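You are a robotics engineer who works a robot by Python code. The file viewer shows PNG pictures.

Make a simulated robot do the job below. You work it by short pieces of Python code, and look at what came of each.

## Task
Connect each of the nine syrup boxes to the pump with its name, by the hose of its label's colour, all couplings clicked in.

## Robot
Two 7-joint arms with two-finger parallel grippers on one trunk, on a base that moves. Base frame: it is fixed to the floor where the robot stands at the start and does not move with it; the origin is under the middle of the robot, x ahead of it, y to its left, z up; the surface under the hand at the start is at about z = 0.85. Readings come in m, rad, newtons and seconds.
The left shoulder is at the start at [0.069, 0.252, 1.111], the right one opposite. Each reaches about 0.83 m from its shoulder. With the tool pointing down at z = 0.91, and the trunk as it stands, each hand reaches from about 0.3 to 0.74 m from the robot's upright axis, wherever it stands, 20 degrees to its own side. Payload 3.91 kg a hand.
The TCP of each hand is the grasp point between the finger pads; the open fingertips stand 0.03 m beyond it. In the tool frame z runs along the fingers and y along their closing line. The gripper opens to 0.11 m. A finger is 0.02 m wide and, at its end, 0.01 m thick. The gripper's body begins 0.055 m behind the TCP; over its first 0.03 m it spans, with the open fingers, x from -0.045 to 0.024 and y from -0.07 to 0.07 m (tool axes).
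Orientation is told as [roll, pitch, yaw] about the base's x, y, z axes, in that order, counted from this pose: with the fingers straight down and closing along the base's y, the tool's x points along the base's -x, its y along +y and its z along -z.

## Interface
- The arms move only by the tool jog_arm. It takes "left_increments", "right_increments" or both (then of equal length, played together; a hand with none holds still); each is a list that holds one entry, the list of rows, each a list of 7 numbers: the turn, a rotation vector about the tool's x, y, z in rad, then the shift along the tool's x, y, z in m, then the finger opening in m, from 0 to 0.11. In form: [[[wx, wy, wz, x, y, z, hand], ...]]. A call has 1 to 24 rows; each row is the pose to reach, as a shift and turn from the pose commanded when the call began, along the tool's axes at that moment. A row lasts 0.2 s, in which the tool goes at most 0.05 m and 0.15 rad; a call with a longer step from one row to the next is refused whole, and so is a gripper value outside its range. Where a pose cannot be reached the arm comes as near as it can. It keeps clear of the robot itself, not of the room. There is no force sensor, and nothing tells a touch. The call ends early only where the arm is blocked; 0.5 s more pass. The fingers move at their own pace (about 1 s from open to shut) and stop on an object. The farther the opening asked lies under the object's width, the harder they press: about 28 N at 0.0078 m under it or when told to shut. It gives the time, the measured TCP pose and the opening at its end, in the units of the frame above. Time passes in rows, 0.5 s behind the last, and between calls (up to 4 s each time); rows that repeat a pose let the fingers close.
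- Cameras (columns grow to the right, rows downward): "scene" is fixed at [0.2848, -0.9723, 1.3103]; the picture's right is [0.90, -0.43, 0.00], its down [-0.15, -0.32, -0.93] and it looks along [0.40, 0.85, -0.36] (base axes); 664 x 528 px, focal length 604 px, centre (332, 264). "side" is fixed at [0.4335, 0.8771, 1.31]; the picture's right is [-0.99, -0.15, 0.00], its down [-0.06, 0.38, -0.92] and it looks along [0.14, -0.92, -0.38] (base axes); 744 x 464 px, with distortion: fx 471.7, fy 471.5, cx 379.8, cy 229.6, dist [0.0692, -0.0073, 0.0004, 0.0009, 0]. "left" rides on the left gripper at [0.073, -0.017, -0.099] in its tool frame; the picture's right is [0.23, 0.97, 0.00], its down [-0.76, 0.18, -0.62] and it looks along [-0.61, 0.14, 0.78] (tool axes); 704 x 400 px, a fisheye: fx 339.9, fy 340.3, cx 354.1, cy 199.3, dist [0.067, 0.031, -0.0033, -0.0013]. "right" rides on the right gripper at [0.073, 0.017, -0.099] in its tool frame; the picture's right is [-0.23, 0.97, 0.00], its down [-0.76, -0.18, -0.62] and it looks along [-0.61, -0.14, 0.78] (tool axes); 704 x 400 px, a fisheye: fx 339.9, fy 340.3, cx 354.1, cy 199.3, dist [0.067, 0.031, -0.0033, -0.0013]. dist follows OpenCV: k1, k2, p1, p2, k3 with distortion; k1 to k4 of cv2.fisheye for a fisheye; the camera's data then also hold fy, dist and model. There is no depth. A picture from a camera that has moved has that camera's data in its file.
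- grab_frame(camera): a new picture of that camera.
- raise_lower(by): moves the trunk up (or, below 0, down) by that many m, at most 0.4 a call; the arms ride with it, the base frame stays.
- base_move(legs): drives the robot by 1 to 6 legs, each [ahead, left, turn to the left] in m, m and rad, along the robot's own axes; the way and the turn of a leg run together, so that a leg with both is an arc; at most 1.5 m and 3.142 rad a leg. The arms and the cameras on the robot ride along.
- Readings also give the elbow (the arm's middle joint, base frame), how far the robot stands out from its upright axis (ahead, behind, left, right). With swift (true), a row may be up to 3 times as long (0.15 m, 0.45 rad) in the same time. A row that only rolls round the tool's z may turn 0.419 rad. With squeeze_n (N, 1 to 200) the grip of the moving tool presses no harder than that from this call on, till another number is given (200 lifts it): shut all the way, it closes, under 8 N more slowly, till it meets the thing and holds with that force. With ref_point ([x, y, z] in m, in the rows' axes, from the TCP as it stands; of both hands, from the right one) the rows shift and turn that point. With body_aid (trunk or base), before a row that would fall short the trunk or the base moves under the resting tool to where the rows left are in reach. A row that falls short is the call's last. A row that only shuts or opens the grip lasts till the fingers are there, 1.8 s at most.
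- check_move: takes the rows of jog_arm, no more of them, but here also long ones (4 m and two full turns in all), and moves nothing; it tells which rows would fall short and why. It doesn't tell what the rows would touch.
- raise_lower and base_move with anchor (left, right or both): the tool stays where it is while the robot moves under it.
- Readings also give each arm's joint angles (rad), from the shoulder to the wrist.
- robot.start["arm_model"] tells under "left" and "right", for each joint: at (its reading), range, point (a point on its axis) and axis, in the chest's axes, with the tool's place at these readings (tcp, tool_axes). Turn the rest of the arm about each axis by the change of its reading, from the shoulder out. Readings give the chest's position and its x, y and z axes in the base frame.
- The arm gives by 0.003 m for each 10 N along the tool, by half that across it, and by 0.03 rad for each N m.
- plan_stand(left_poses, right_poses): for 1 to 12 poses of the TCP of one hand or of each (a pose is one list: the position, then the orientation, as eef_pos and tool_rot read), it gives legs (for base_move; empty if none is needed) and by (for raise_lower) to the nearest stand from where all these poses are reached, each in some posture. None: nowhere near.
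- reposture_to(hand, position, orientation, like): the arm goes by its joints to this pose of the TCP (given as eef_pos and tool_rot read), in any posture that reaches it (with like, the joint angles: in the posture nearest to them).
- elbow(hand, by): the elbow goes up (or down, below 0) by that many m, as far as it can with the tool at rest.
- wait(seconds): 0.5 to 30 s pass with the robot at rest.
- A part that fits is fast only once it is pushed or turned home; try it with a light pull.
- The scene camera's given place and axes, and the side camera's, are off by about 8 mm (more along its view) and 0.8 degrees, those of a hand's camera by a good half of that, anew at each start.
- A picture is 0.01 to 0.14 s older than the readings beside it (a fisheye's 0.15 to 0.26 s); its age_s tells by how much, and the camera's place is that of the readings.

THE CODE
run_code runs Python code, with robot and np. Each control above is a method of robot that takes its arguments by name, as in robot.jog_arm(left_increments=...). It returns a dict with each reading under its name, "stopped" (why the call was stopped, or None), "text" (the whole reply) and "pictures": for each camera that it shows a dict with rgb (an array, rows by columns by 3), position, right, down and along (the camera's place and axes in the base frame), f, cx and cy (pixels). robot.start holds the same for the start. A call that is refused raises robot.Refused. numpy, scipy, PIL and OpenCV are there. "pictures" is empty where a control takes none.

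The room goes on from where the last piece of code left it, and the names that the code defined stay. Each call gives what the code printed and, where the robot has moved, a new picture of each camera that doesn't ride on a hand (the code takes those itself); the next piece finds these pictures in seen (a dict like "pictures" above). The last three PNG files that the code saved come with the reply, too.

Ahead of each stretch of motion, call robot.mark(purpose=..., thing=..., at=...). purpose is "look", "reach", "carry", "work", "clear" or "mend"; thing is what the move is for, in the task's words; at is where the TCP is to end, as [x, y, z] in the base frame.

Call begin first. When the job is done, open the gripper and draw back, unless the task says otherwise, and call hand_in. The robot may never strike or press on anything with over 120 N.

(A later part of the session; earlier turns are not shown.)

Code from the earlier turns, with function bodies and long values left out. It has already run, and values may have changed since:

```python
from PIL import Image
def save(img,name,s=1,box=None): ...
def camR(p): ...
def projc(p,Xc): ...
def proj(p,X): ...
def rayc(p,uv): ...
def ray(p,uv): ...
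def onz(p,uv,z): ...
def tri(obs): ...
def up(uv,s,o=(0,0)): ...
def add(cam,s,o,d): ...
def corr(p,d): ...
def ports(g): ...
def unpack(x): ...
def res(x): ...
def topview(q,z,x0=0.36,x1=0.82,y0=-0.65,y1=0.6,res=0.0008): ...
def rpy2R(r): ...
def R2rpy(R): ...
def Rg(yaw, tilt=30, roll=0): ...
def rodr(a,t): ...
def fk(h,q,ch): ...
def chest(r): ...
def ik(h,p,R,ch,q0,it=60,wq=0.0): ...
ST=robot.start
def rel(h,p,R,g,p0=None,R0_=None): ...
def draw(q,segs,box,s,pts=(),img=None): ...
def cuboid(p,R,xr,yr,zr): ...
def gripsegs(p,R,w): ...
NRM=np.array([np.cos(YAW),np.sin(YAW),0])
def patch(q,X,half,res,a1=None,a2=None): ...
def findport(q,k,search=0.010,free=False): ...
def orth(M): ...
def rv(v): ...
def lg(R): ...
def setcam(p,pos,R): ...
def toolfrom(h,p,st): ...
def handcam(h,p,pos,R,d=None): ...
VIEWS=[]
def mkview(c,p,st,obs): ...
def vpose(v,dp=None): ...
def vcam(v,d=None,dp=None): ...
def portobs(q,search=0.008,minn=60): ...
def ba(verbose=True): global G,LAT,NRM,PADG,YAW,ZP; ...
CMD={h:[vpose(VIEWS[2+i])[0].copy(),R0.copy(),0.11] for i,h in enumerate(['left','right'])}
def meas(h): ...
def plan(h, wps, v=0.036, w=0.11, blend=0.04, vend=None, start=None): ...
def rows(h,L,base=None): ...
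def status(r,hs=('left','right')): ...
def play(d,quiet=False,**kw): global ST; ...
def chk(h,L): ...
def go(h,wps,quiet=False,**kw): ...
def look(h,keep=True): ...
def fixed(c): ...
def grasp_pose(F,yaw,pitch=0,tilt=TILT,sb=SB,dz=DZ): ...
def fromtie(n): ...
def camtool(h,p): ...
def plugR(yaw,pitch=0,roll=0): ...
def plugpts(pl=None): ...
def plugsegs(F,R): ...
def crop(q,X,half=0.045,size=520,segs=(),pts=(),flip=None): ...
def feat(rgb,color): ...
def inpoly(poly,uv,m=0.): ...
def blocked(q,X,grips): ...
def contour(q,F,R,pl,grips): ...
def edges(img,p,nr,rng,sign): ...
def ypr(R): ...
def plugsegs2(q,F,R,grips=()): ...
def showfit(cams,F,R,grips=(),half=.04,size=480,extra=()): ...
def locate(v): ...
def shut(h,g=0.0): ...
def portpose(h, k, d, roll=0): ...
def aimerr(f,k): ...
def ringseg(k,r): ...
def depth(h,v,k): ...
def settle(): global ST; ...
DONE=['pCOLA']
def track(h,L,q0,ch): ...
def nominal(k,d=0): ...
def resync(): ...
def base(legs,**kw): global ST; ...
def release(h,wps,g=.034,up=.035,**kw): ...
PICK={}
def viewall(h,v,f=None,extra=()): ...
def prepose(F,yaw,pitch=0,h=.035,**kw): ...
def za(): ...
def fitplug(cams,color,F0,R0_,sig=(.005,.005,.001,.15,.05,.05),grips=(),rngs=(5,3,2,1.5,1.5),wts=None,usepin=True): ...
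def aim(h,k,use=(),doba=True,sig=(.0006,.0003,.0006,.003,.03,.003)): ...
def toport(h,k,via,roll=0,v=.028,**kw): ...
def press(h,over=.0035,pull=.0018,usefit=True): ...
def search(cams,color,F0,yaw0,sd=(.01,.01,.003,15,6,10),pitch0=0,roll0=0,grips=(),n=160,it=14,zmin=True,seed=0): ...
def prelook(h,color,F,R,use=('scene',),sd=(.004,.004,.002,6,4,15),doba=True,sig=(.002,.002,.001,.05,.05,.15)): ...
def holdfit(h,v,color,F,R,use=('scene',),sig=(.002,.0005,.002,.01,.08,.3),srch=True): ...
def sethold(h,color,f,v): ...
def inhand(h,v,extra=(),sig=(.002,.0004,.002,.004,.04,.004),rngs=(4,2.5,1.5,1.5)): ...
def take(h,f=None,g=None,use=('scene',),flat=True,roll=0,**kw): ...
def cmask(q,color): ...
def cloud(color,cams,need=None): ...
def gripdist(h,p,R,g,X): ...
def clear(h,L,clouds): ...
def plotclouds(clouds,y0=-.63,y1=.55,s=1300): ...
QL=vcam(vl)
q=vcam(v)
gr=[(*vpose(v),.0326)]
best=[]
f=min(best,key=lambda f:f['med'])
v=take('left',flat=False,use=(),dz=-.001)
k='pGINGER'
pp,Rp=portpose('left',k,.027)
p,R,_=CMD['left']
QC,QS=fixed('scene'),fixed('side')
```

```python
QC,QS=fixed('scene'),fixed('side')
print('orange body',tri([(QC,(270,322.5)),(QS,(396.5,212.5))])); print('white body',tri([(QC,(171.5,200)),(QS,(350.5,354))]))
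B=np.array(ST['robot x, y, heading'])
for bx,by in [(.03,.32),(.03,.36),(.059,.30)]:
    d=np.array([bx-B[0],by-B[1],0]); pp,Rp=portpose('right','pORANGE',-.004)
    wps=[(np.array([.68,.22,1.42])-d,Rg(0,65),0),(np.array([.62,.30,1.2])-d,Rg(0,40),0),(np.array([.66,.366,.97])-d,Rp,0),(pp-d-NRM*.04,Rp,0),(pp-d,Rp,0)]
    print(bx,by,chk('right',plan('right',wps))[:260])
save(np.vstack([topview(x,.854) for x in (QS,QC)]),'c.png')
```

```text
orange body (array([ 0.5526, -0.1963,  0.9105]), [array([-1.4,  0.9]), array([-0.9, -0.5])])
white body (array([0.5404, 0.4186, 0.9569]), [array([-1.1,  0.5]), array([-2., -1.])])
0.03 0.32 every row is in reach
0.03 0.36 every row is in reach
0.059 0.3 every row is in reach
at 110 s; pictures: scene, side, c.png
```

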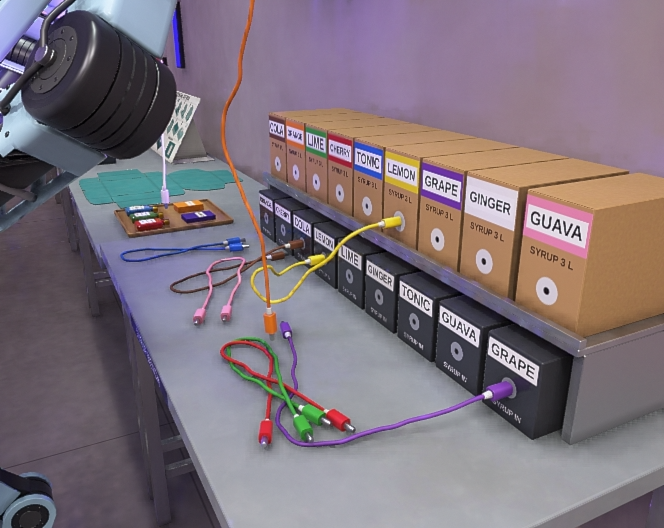

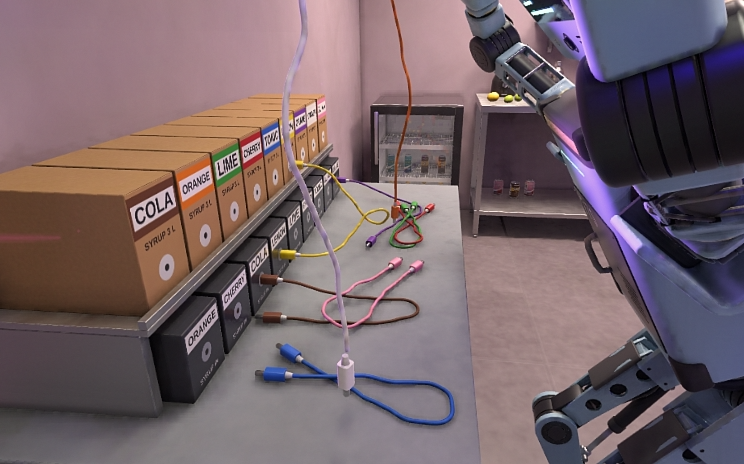

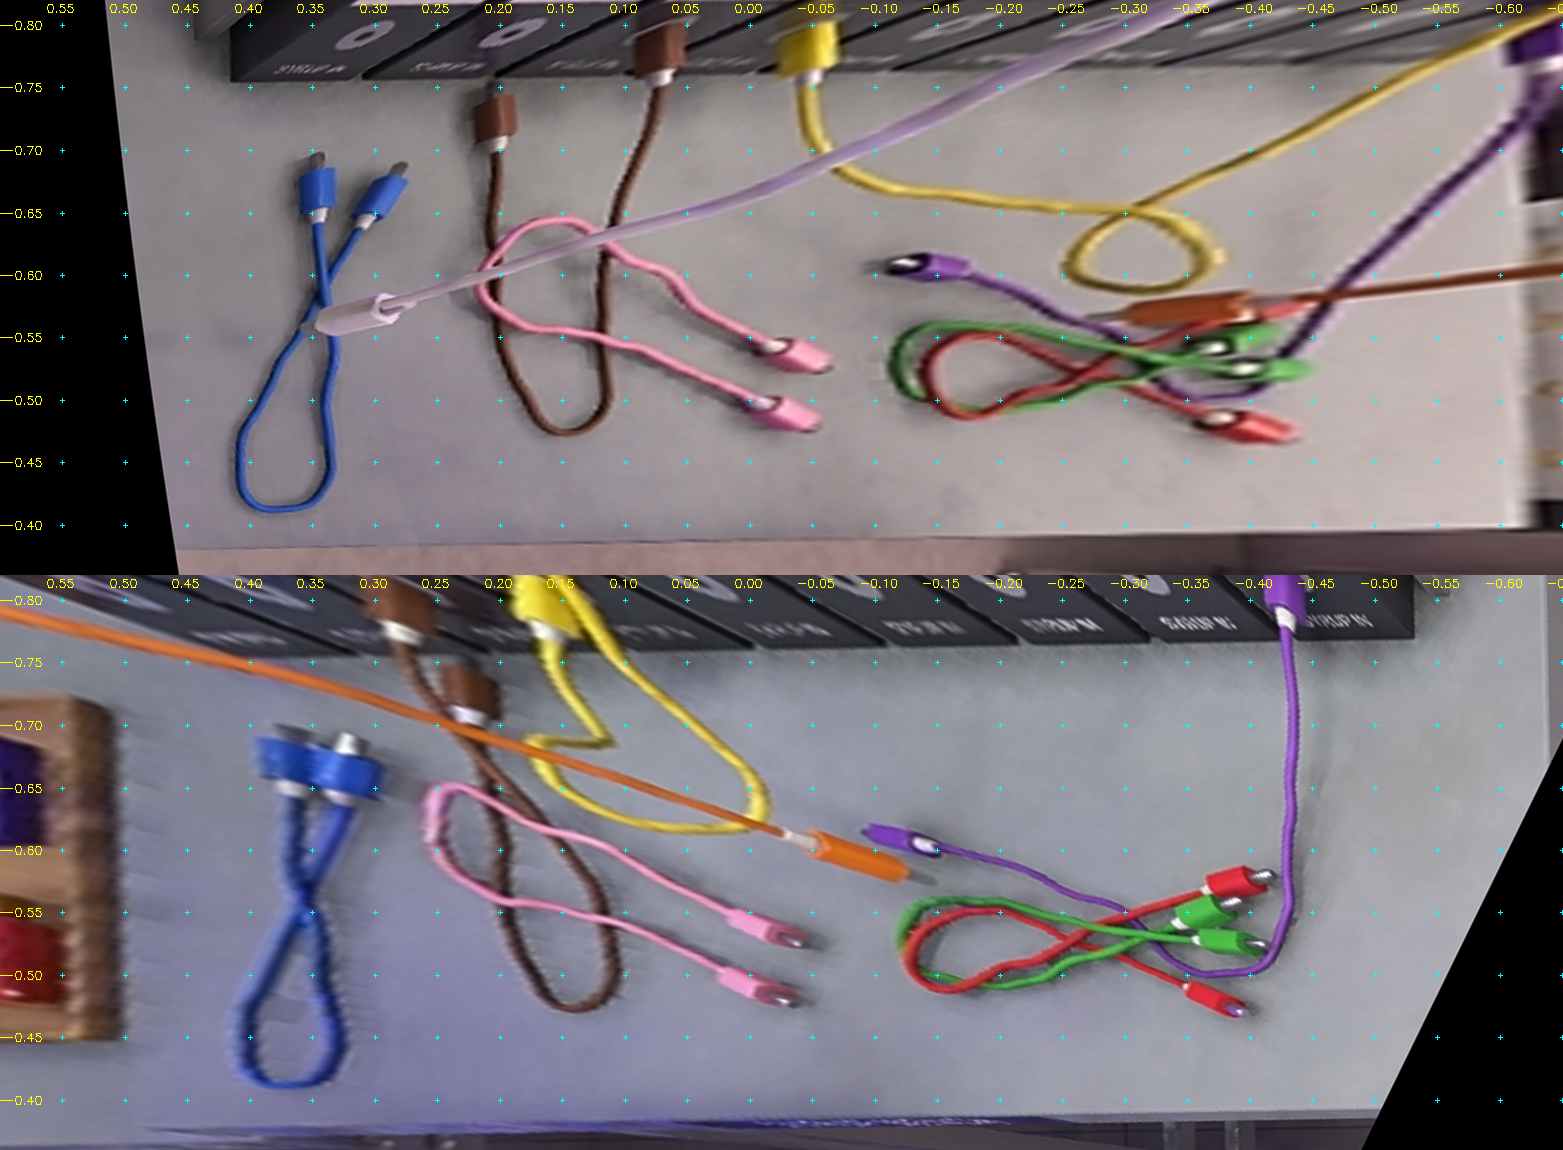

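```python
print('leg foot',onz(QC,[(157,523),(170,521)],0.0))
for X in [(.3,.25,.2),(.36,.25,.2),(.43,.25,.2),(.3,.32,.2),(.36,.32,.2),(.43,.32,.2),(.36,.32,.3),(.3,.25,.35),(.36,.25,.35),(.36,0,.3)]: print(X,proj(QC,X).round(),proj(QS,X).round())
print(ST['stands out'])
v0=VIEWS[3]; q0=vcam(v0); save(np.clip(q0['rgb']*1.3,0,255).astype(np.uint8),'a.png',4,(100,0,400,100))
for X in [(.3,-.25,.2),(.36,-.25,.2),(.3,-.3,.2),(.25,-.3,.2)]: print(X,proj(q0,X).round())
save(QC['rgb'],'b.png',4,(0,400,230,528))
```

```text
leg foot [[0.4212 0.4699 0.    ]
 [0.4565 0.4611 0.    ]]
(0.3, 0.25, 0.2) [[115. 537.]] [[495. 630.]]
(0.36, 0.25, 0.2) [[140. 529.]] [[464. 624.]]
(0.43, 0.25, 0.2) [[170. 519.]] [[429. 618.]]
(0.3, 0.32, 0.2) [[111. 517.]] [[499. 675.]]
(0.36, 0.32, 0.2) [[136. 510.]] [[465. 669.]]
(0.43, 0.32, 0.2) [[164. 501.]] [[428. 661.]]
(0.36, 0.32, 0.3) [[131. 477.]] [[468. 634.]]
(0.3, 0.25, 0.35) [[106. 487.]] [[501. 578.]]
(0.36, 0.25, 0.35) [[133. 479.]] [[468. 572.]]
(0.36, 0, 0.3) [[156. 575.]] [[463. 476.]]
[0.563, 0.299, 0.569, 0.531]
(0.3, -0.25, 0.2) [[346. -55.]]
(0.36, -0.25, 0.2) [[351. -35.]]
(0.3, -0.3, 0.2) [[330. -51.]]
(0.25, -0.3, 0.2) [[325. -68.]]
at 110 s; pictures: a.png, b.png
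```

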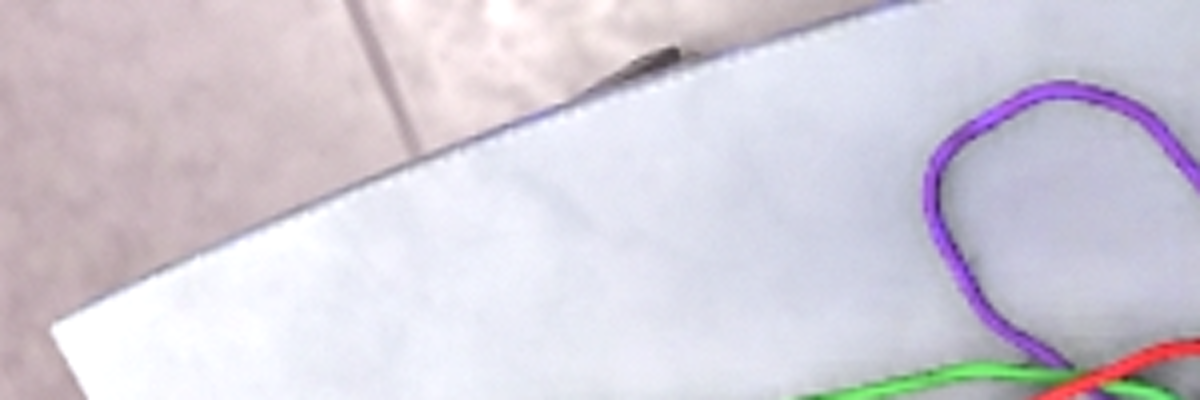

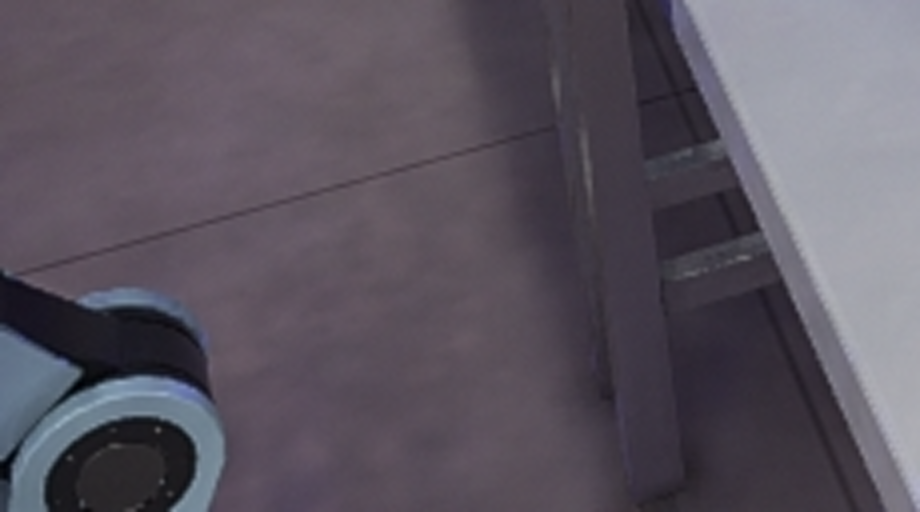

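```python
k='pORANGE'; pp,Rp=portpose('right',k,.027)
robot.mark(purpose='carry',thing='orange hose to the ORANGE pump',at=pp.tolist())
go('right',[([.55,-.12,1.475],Rg(25,76),0),([.57,.02,1.48],Rg(28,78),0)],v=.022)
base([[-.015,.35,0]])
```

```text
right at [0.5724 0.0214 1.4819] rot [ -0.3 -78.   28.5] err mm [2.4 1.4 1.9] deg [-0.03 -0.06  0.2 ] grip 0.015 elbow [ 0.38 -0.3   1.32] q [ 2.71  0.33 -1.07  1.46  1.19 -1.31  0.78]
base [0.0393, 0.3828, -0.001] stopped None t 4.0 stands [0.56, 0.299, 0.569, 0.414]
left at [0.5648 0.7836 1.4986] rot [ -0.2 -74.1 -24.4] err mm [-0.2 -2.2 -0.4] deg [-0.1  -0.11  0.25] grip 0.0147 elbow [0.28 0.88 1.27] q [ 2.73  0.88 -0.96  1.14  1.6  -1.47 -0.  ]
right at [0.5577 0.3659 1.4814] rot [ -0.3 -78.   28.5] err mm [2.4 1.4 1.9] deg [-0.03 -0.06  0.2 ] grip 0.0152 elbow [0.36 0.05 1.32] q [ 2.71  0.33 -1.07  1.46  1.19 -1.31  0.78]
at 117 s; pictures: scene, side
```

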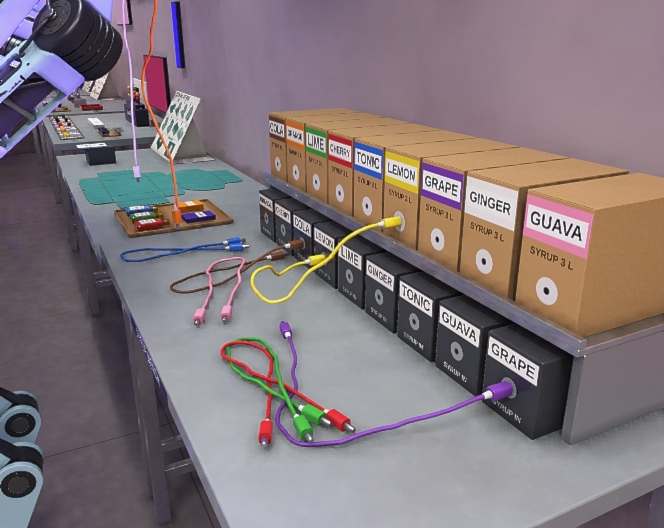

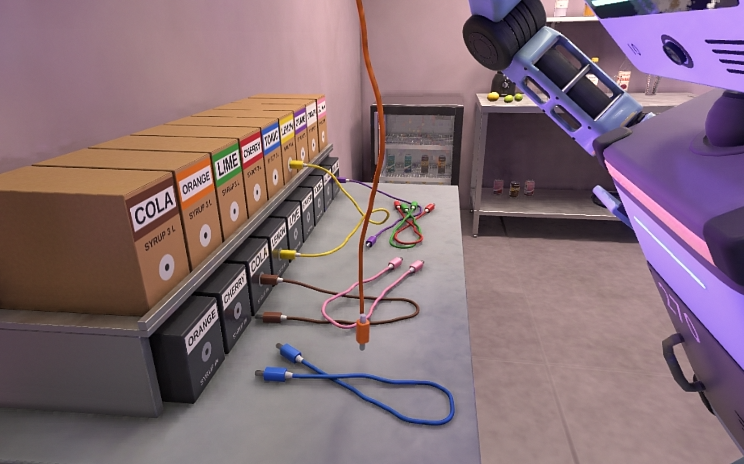

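```python
go('right',[([.66,.44,1.475],Rg(30,80),0),([.70,.468,1.455],Rg(30,80),0),([.70,.468,1.41],Rg(28,76),0),([.655,.465,1.32],Rg(15,62),0),([.635,.44,1.17],Rg(3,42),0)],v=.02,blend=.025)
QC,QS=fixed('scene'),fixed('side'); save(QC['rgb'],'a.png',4,(80,60,330,330))
```

```text
right at [0.6378 0.4426 1.1707] rot [ -0.2 -41.7   3.4] err mm [2.8 2.6 0.7] deg [-0.19  0.28  0.23] grip 0.0152 elbow [0.42 0.15 1.22] q [ 2.39  0.03 -1.37  1.33  1.14 -1.61  1.2 ]
at 126 s; pictures: scene, side, a.png
```

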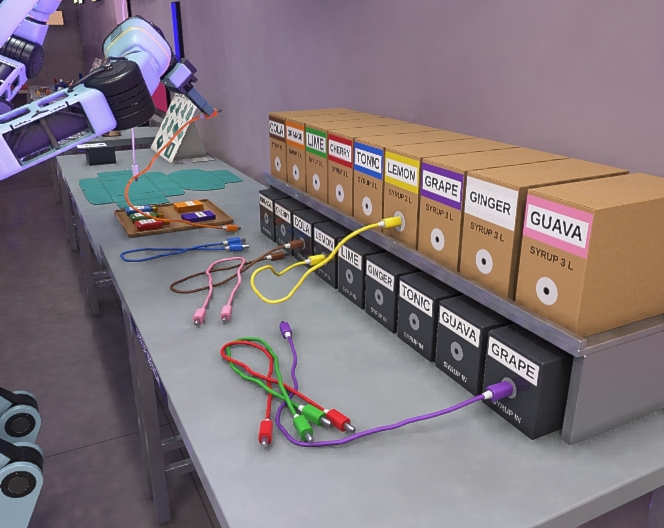

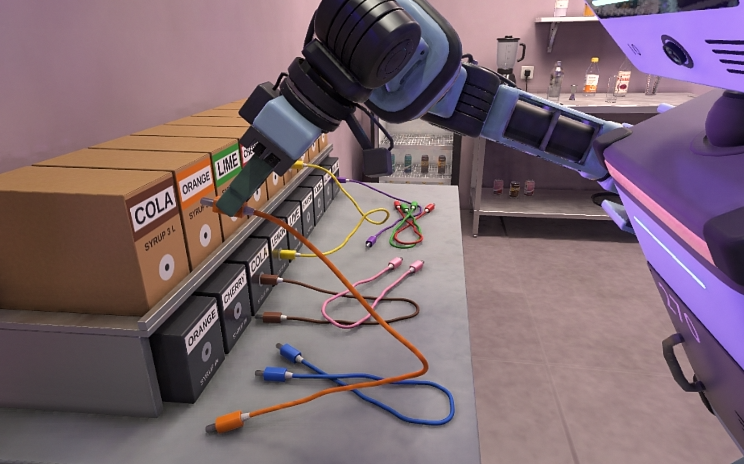

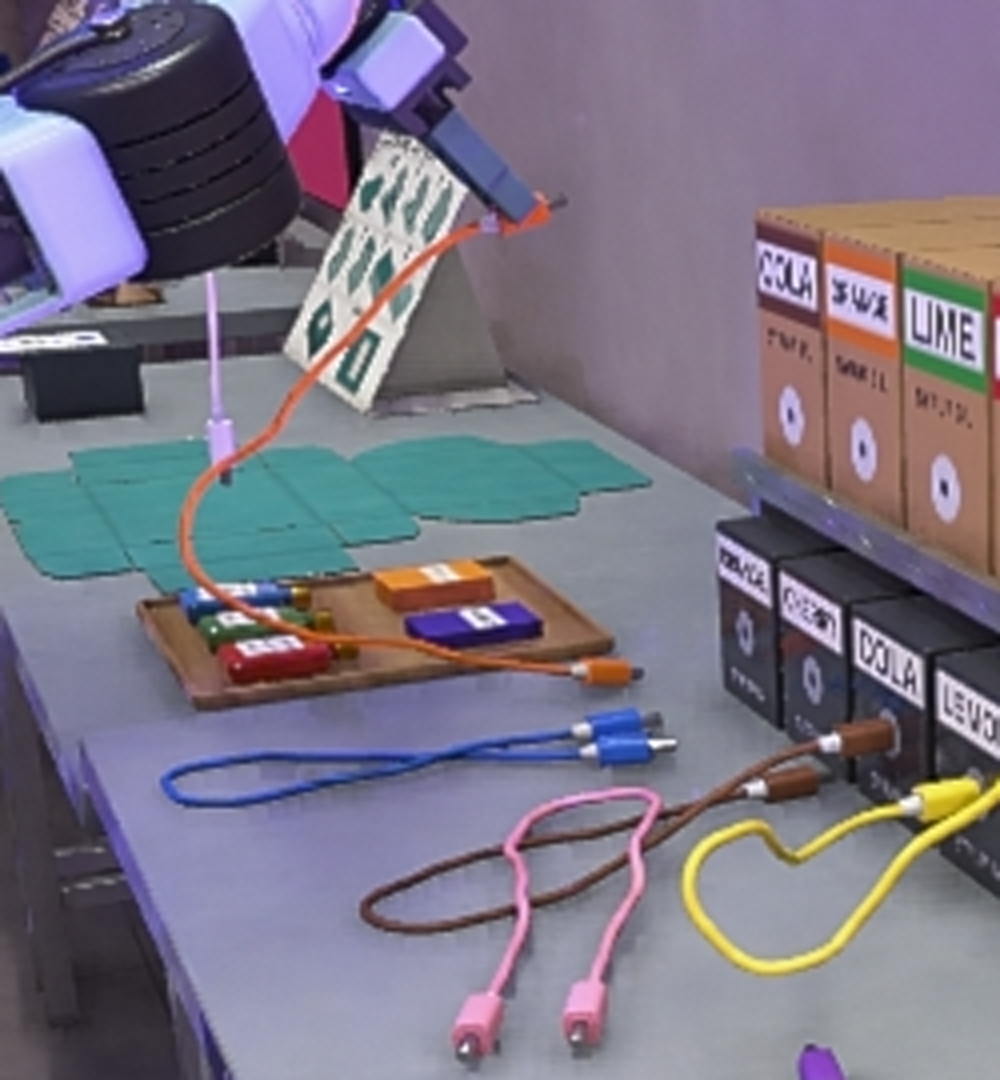

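```python
toport('right',k,[([.67,.385,1.0],Rg(1,31),0)],v=.025)
f=aim('right',k,use=('side',),sig=(.0012,.0004,.0012,.005,.05,.003))
```

```text
right at [0.6989 0.3658 0.928 ] rot [  0.  -30.3   1.1] err mm [ 0.8 -0.   1.8] deg [ 0.   -0.04  0.19] grip 0.0152 elbow [0.44 0.1  1.09] q [ 2.02  0.19 -1.54  1.31  1.03 -1.35  1.15]
ports ['pCHERRY'] dp [-0.4 -0.2 -0.6  0.1  0.1 -0.1] act-cmd [0.2 0.5 0.8]
aim by hold [-13.1   0.7   0.8] by fit [-13.    0.5   1. ] [1.2 0.5 0. ] shift [ 0.1 -0.2  0.   0.3  7.4  0.2] bias [ 0.7  0.6  0.3 -0. ] med 0.19
at 129 s; pictures: scene, side, a.png, b.png
```

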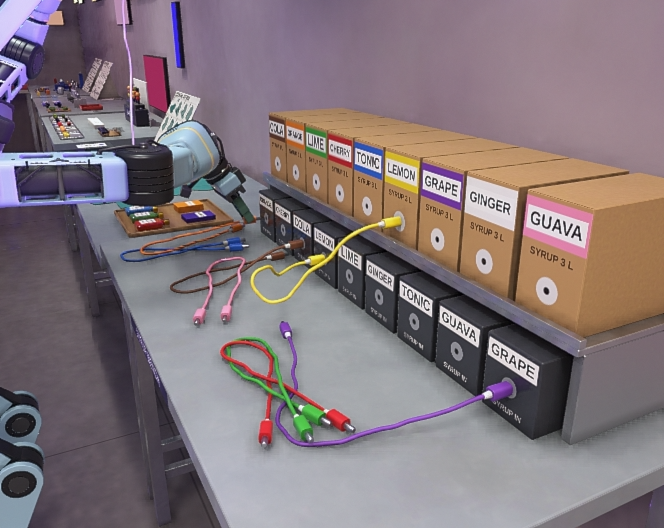

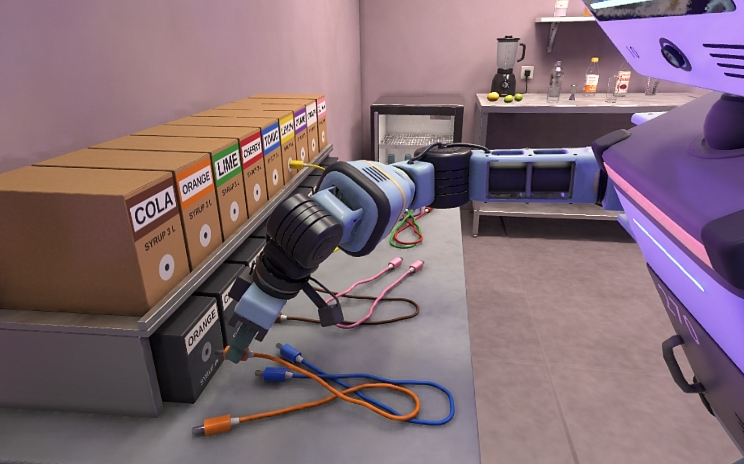

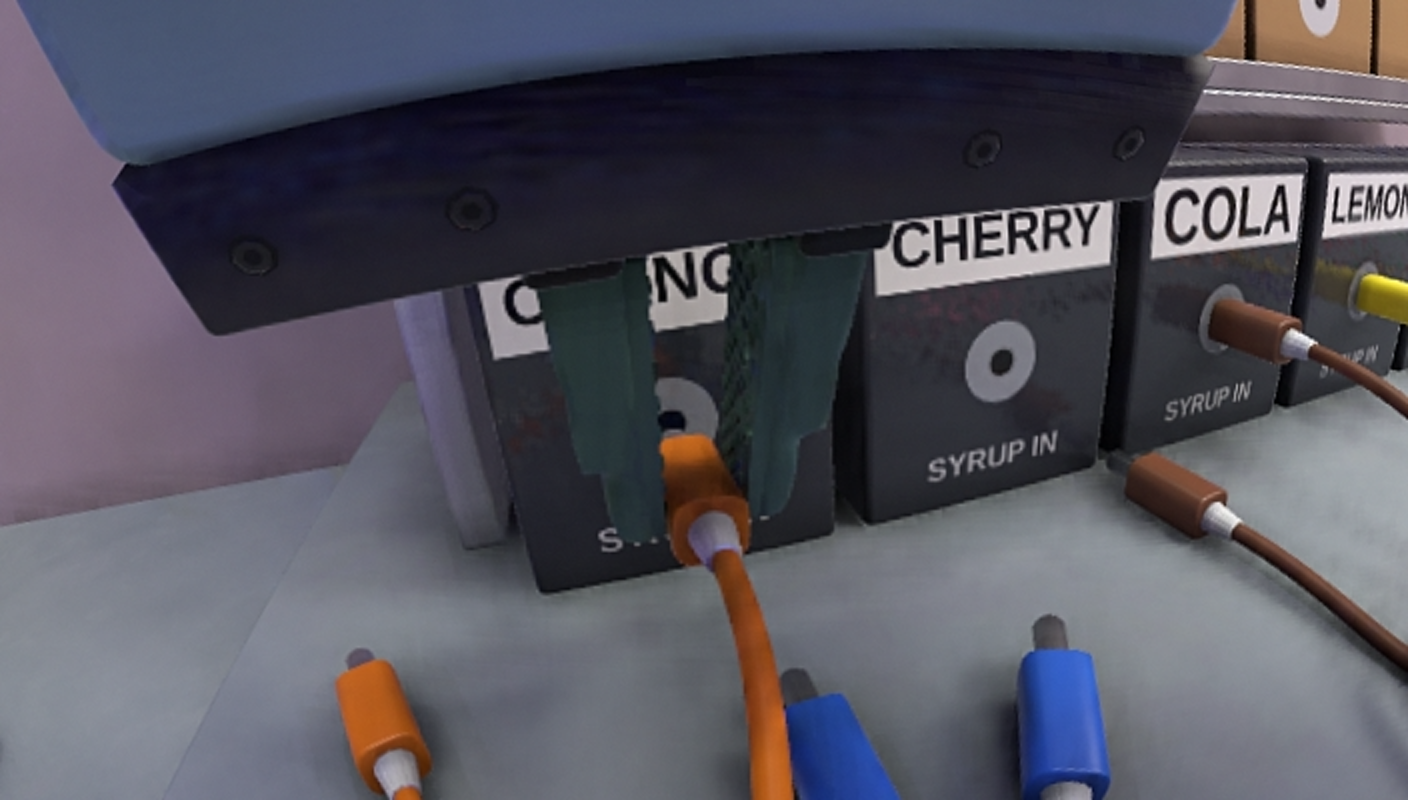

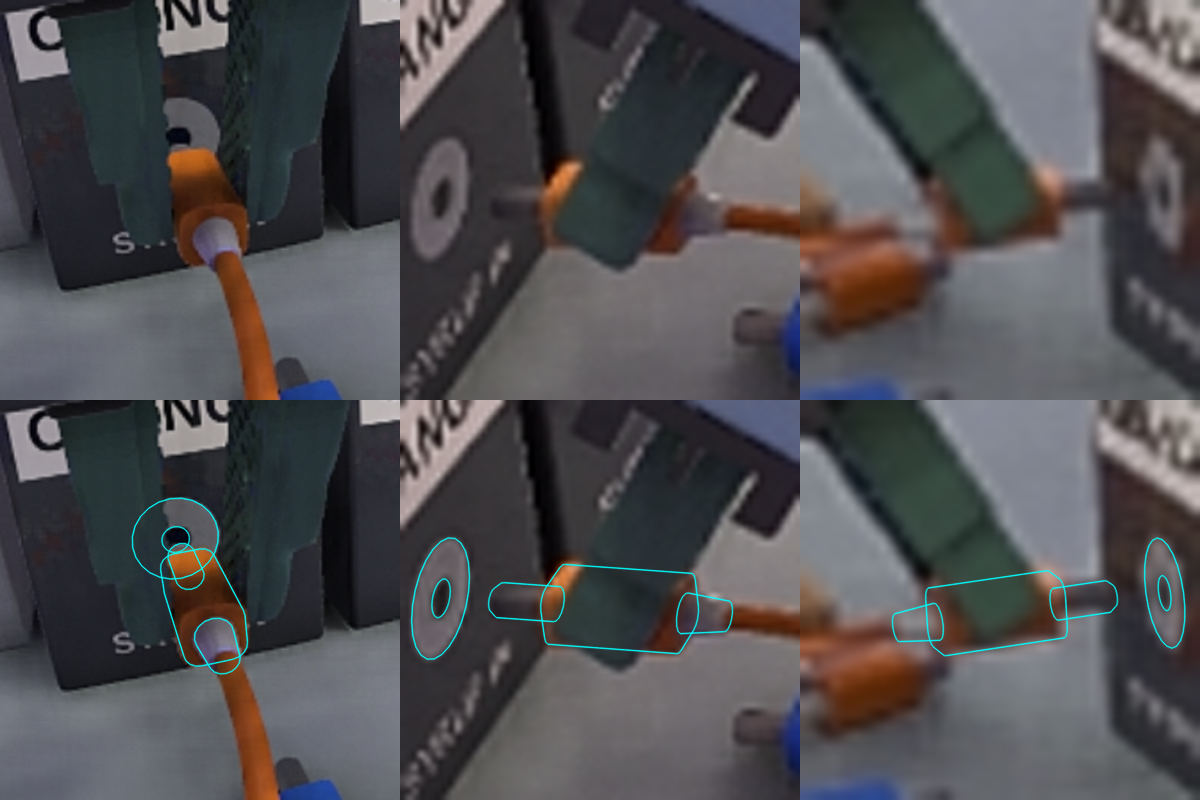

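```python
press('right')
QC,QS=fixed('scene'),fixed('side'); save(np.vstack([topview(x,.854) for x in (QS,QC)]),'c.png'); save(QC['rgb'],'a.png',7,(200,310,370,455))
```

```text
hold [-12.1  -0.2  36.7] tilt 29.8 roll 0
pressed: reading from seat [ 1.2 -1.2  0.5]
pulled: reading [ 1.2 -1.2  0.1] face by ports [ 1.1 -1.2 -0.4] ['pCHERRY'] slip [-0.1 -0.  -0.   0.1 -6.4  0.1] grip 0.0152
at 132 s; pictures: scene, side, b.png, c.png, a.png
```

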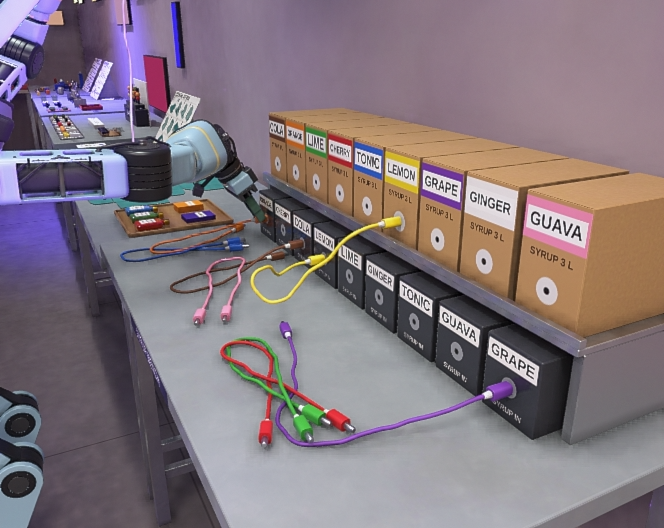

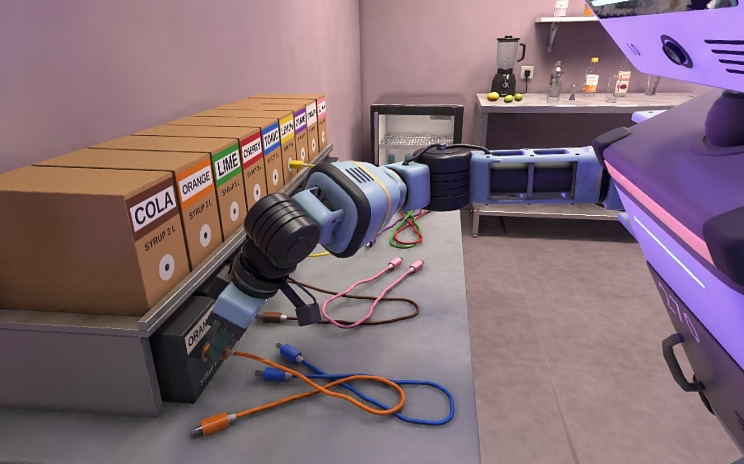

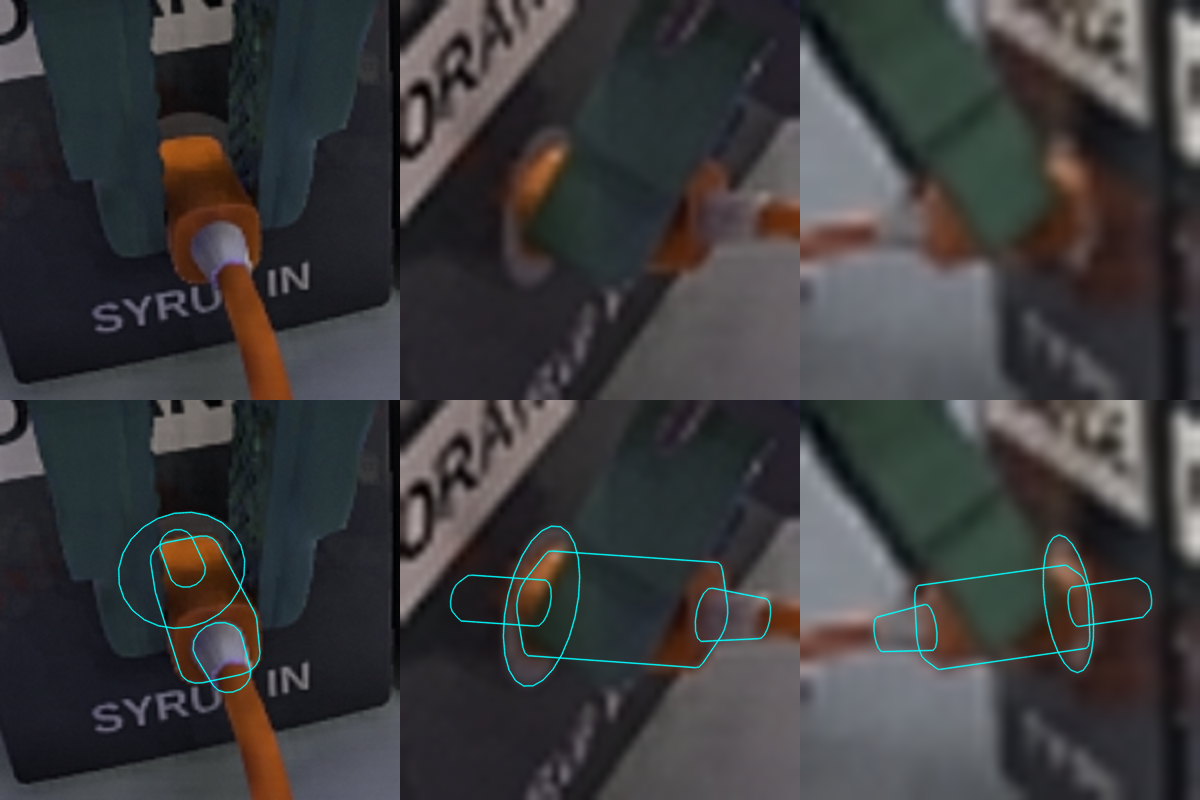

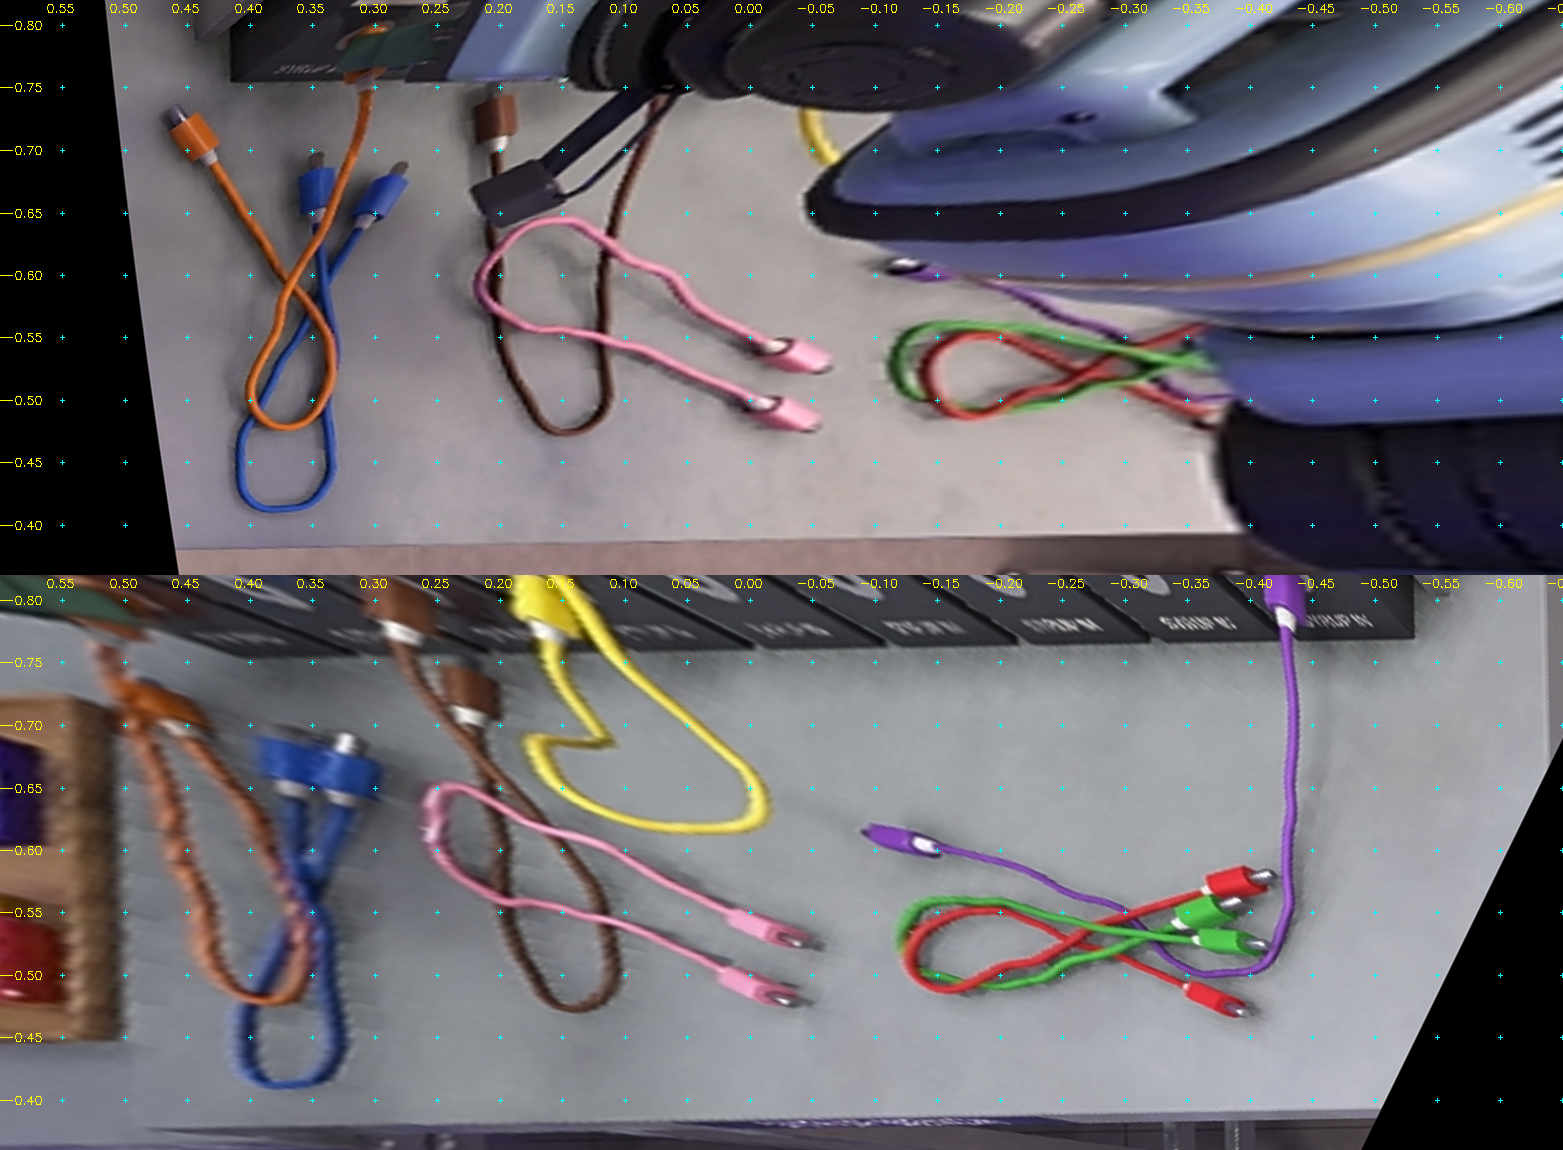

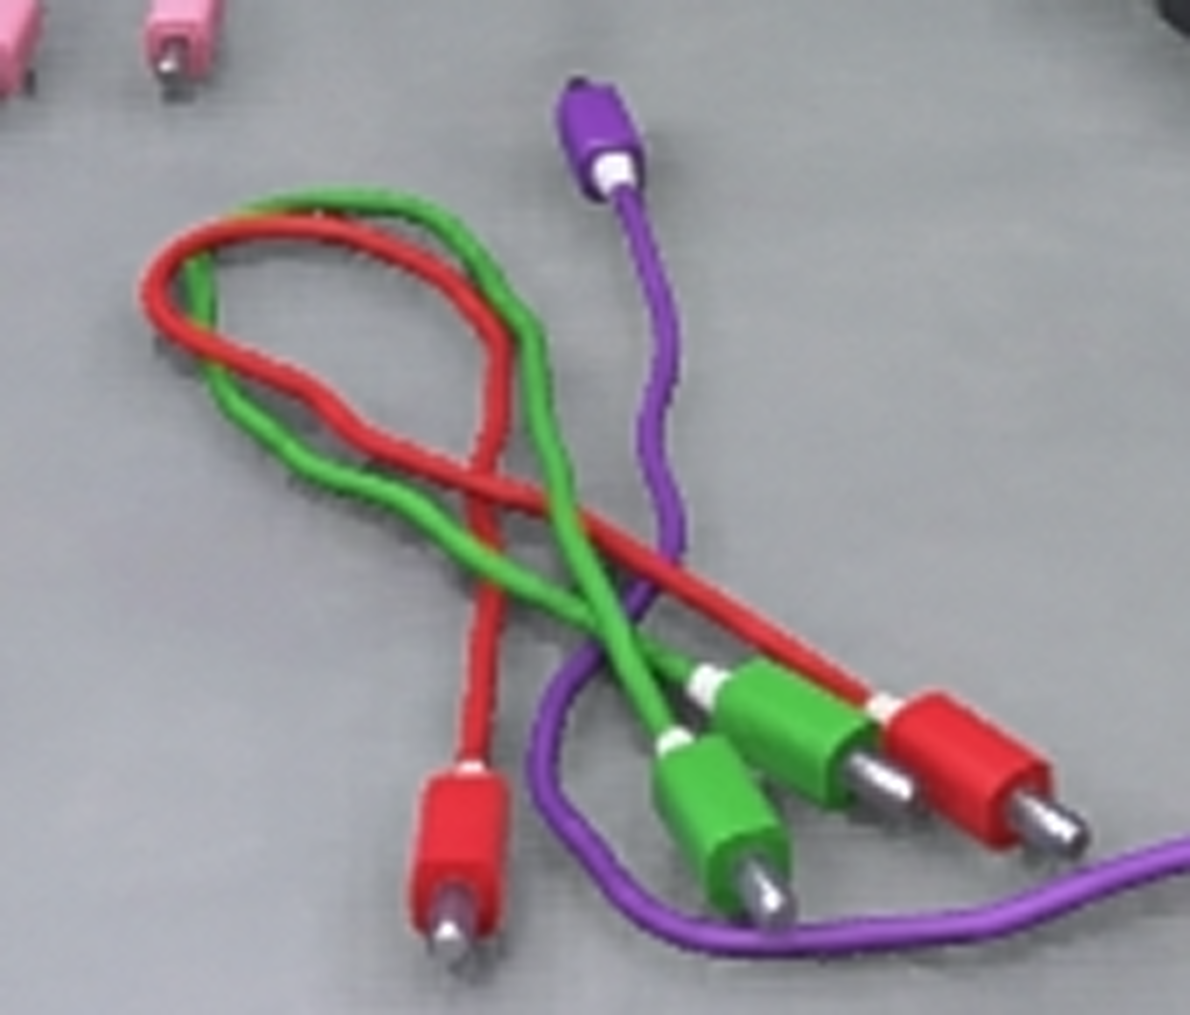

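```python
DONE.append('pORANGE')
hv=np.array([.52,.05,1.12])
robot.mark(purpose='clear',thing='orange hose coupling',at=hv.tolist())
play({'right':release('right',[([.64,.30,1.07],Rg(-5,22),.03),(hv,Rg(-35,12),.03)],g=.03)})
fg=search([QC],'green',[.527,-.388,za()],-92,sd=(.005,.005,.0005,8,3,8),n=100,it=10); print(fg['F'],ypr(fg['R']))
robot.mark(purpose='reach',thing='green hose coupling',at=grasp_pose(fg['F'],ypr(fg['R'])[0])[0].tolist())
base([[.017,-.175,0]])
vr=locate(look('right',False)); QR=vcam(vr); print(list(vr['obs']),vr['dp']*1e3)
save(topview(QR,.854,y0=-.55,y1=.05,res=.0005),'a.png')
```

```text
right at [0.5221 0.0519 1.1214] rot [ -0.1 -12.2 -34.9] err mm [2.1 1.9 1.4] deg [-0.16 -0.14  0.09] grip 0.03 elbow [ 0.29 -0.13  1.19] q [ 2.47  1.02 -1.47  1.86  1.69 -1.9   1.45]
[ 0.525  -0.3874  0.8584] [-127.4   -0.4    6.5]
base [0.0576, 0.2113, 0.001] stopped None t 2.1 stands [0.56, 0.299, 0.567, 0.592]
left at [0.5808 0.6075 1.5007] rot [  0.2 -74.  -24.8] err mm [-2.4 -2.5  0.6] deg [-0.11 -0.17  0.37] grip 0.0147 elbow [0.3  0.71 1.27] q [ 2.73  0.88 -0.96  1.14  1.6  -1.46 -0.  ]
right at [ 0.5401 -0.1243  1.1217] rot [  0.1 -12.2 -35. ] err mm [2.1 1.9 1.4] deg [-0.16 -0.14  0.09] grip 0.03 elbow [ 0.31 -0.31  1.19] q [ 2.47  1.02 -1.47  1.86  1.69 -1.9   1.45]
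['pLIME', 'bTONIC', 'pGINGER', 'pGUAVA'] [-0.1019  1.4537 -0.7514  0.9769  0.3549  0.3589]
at 138 s; pictures: scene, side, a.png
```

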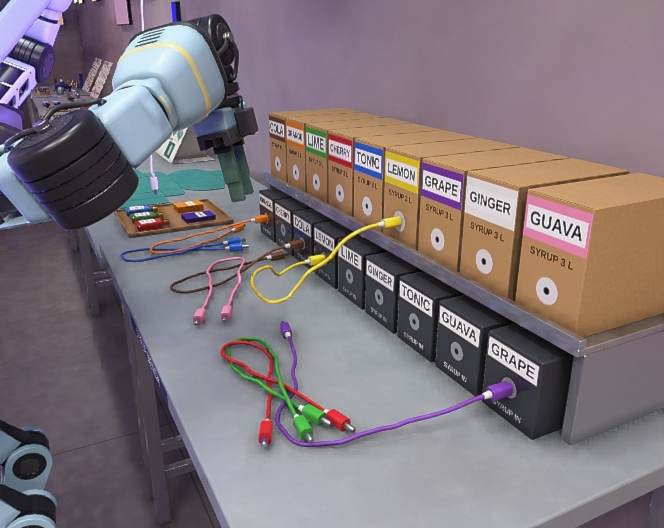

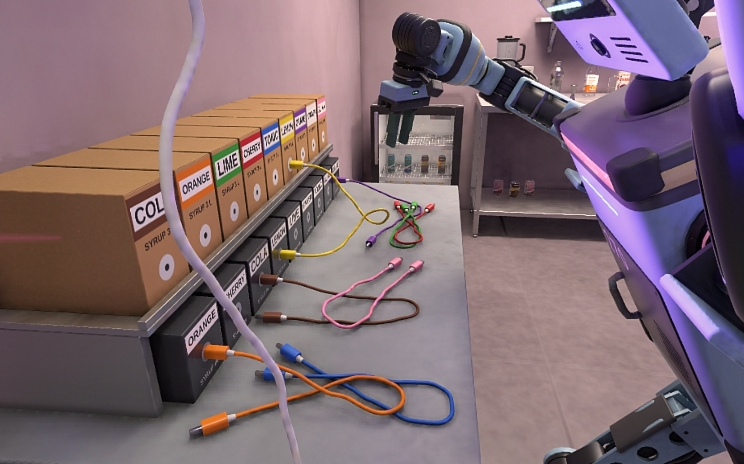

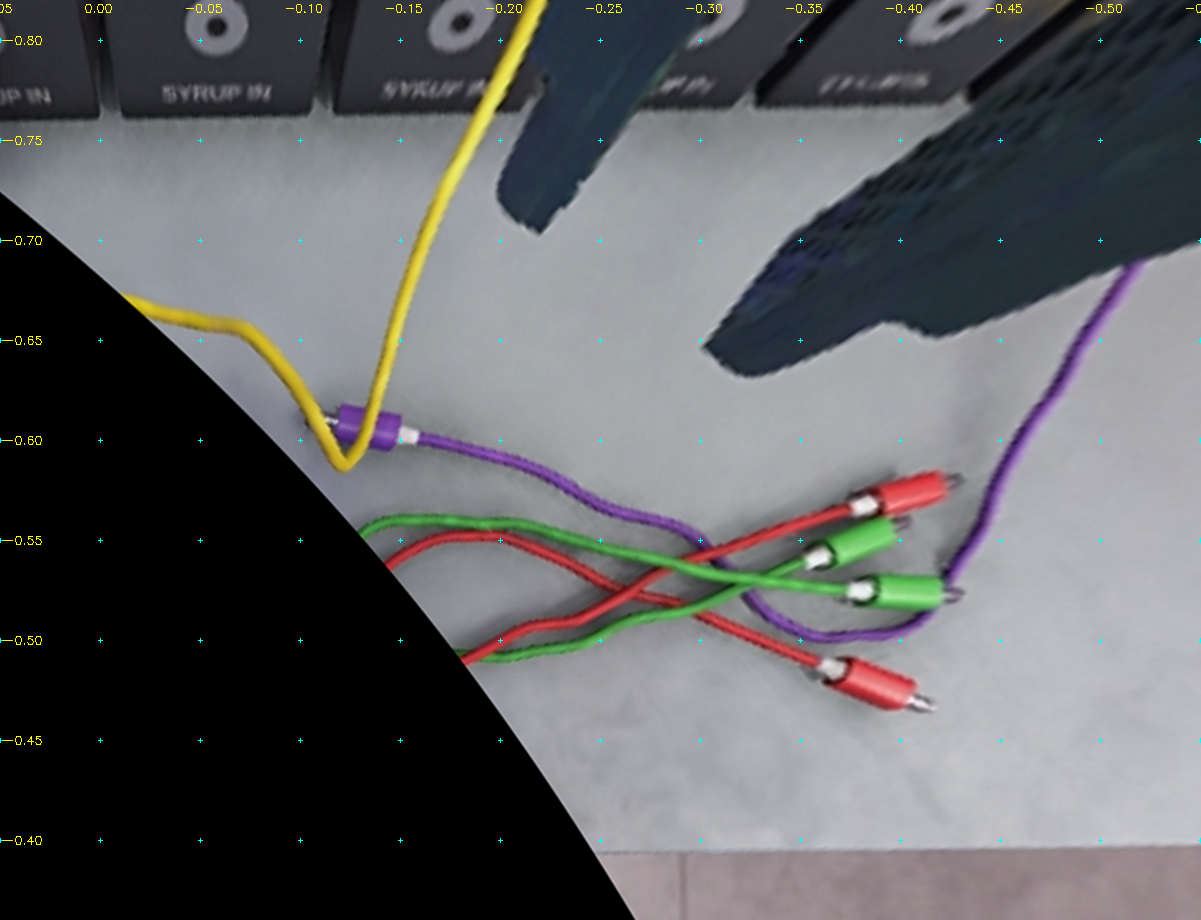

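```python
import inspect
S=fixed('scene'); D=fixed('side'); vR=look('right'); QR=vcam(vR)
save(S['rgb'],'a.png',2); save(QR['rgb'][::-1,::-1],'b.png',2); save(D['rgb'],'c.png',2)
```

```text
at 140 s; pictures: a.png, b.png, c.png
```

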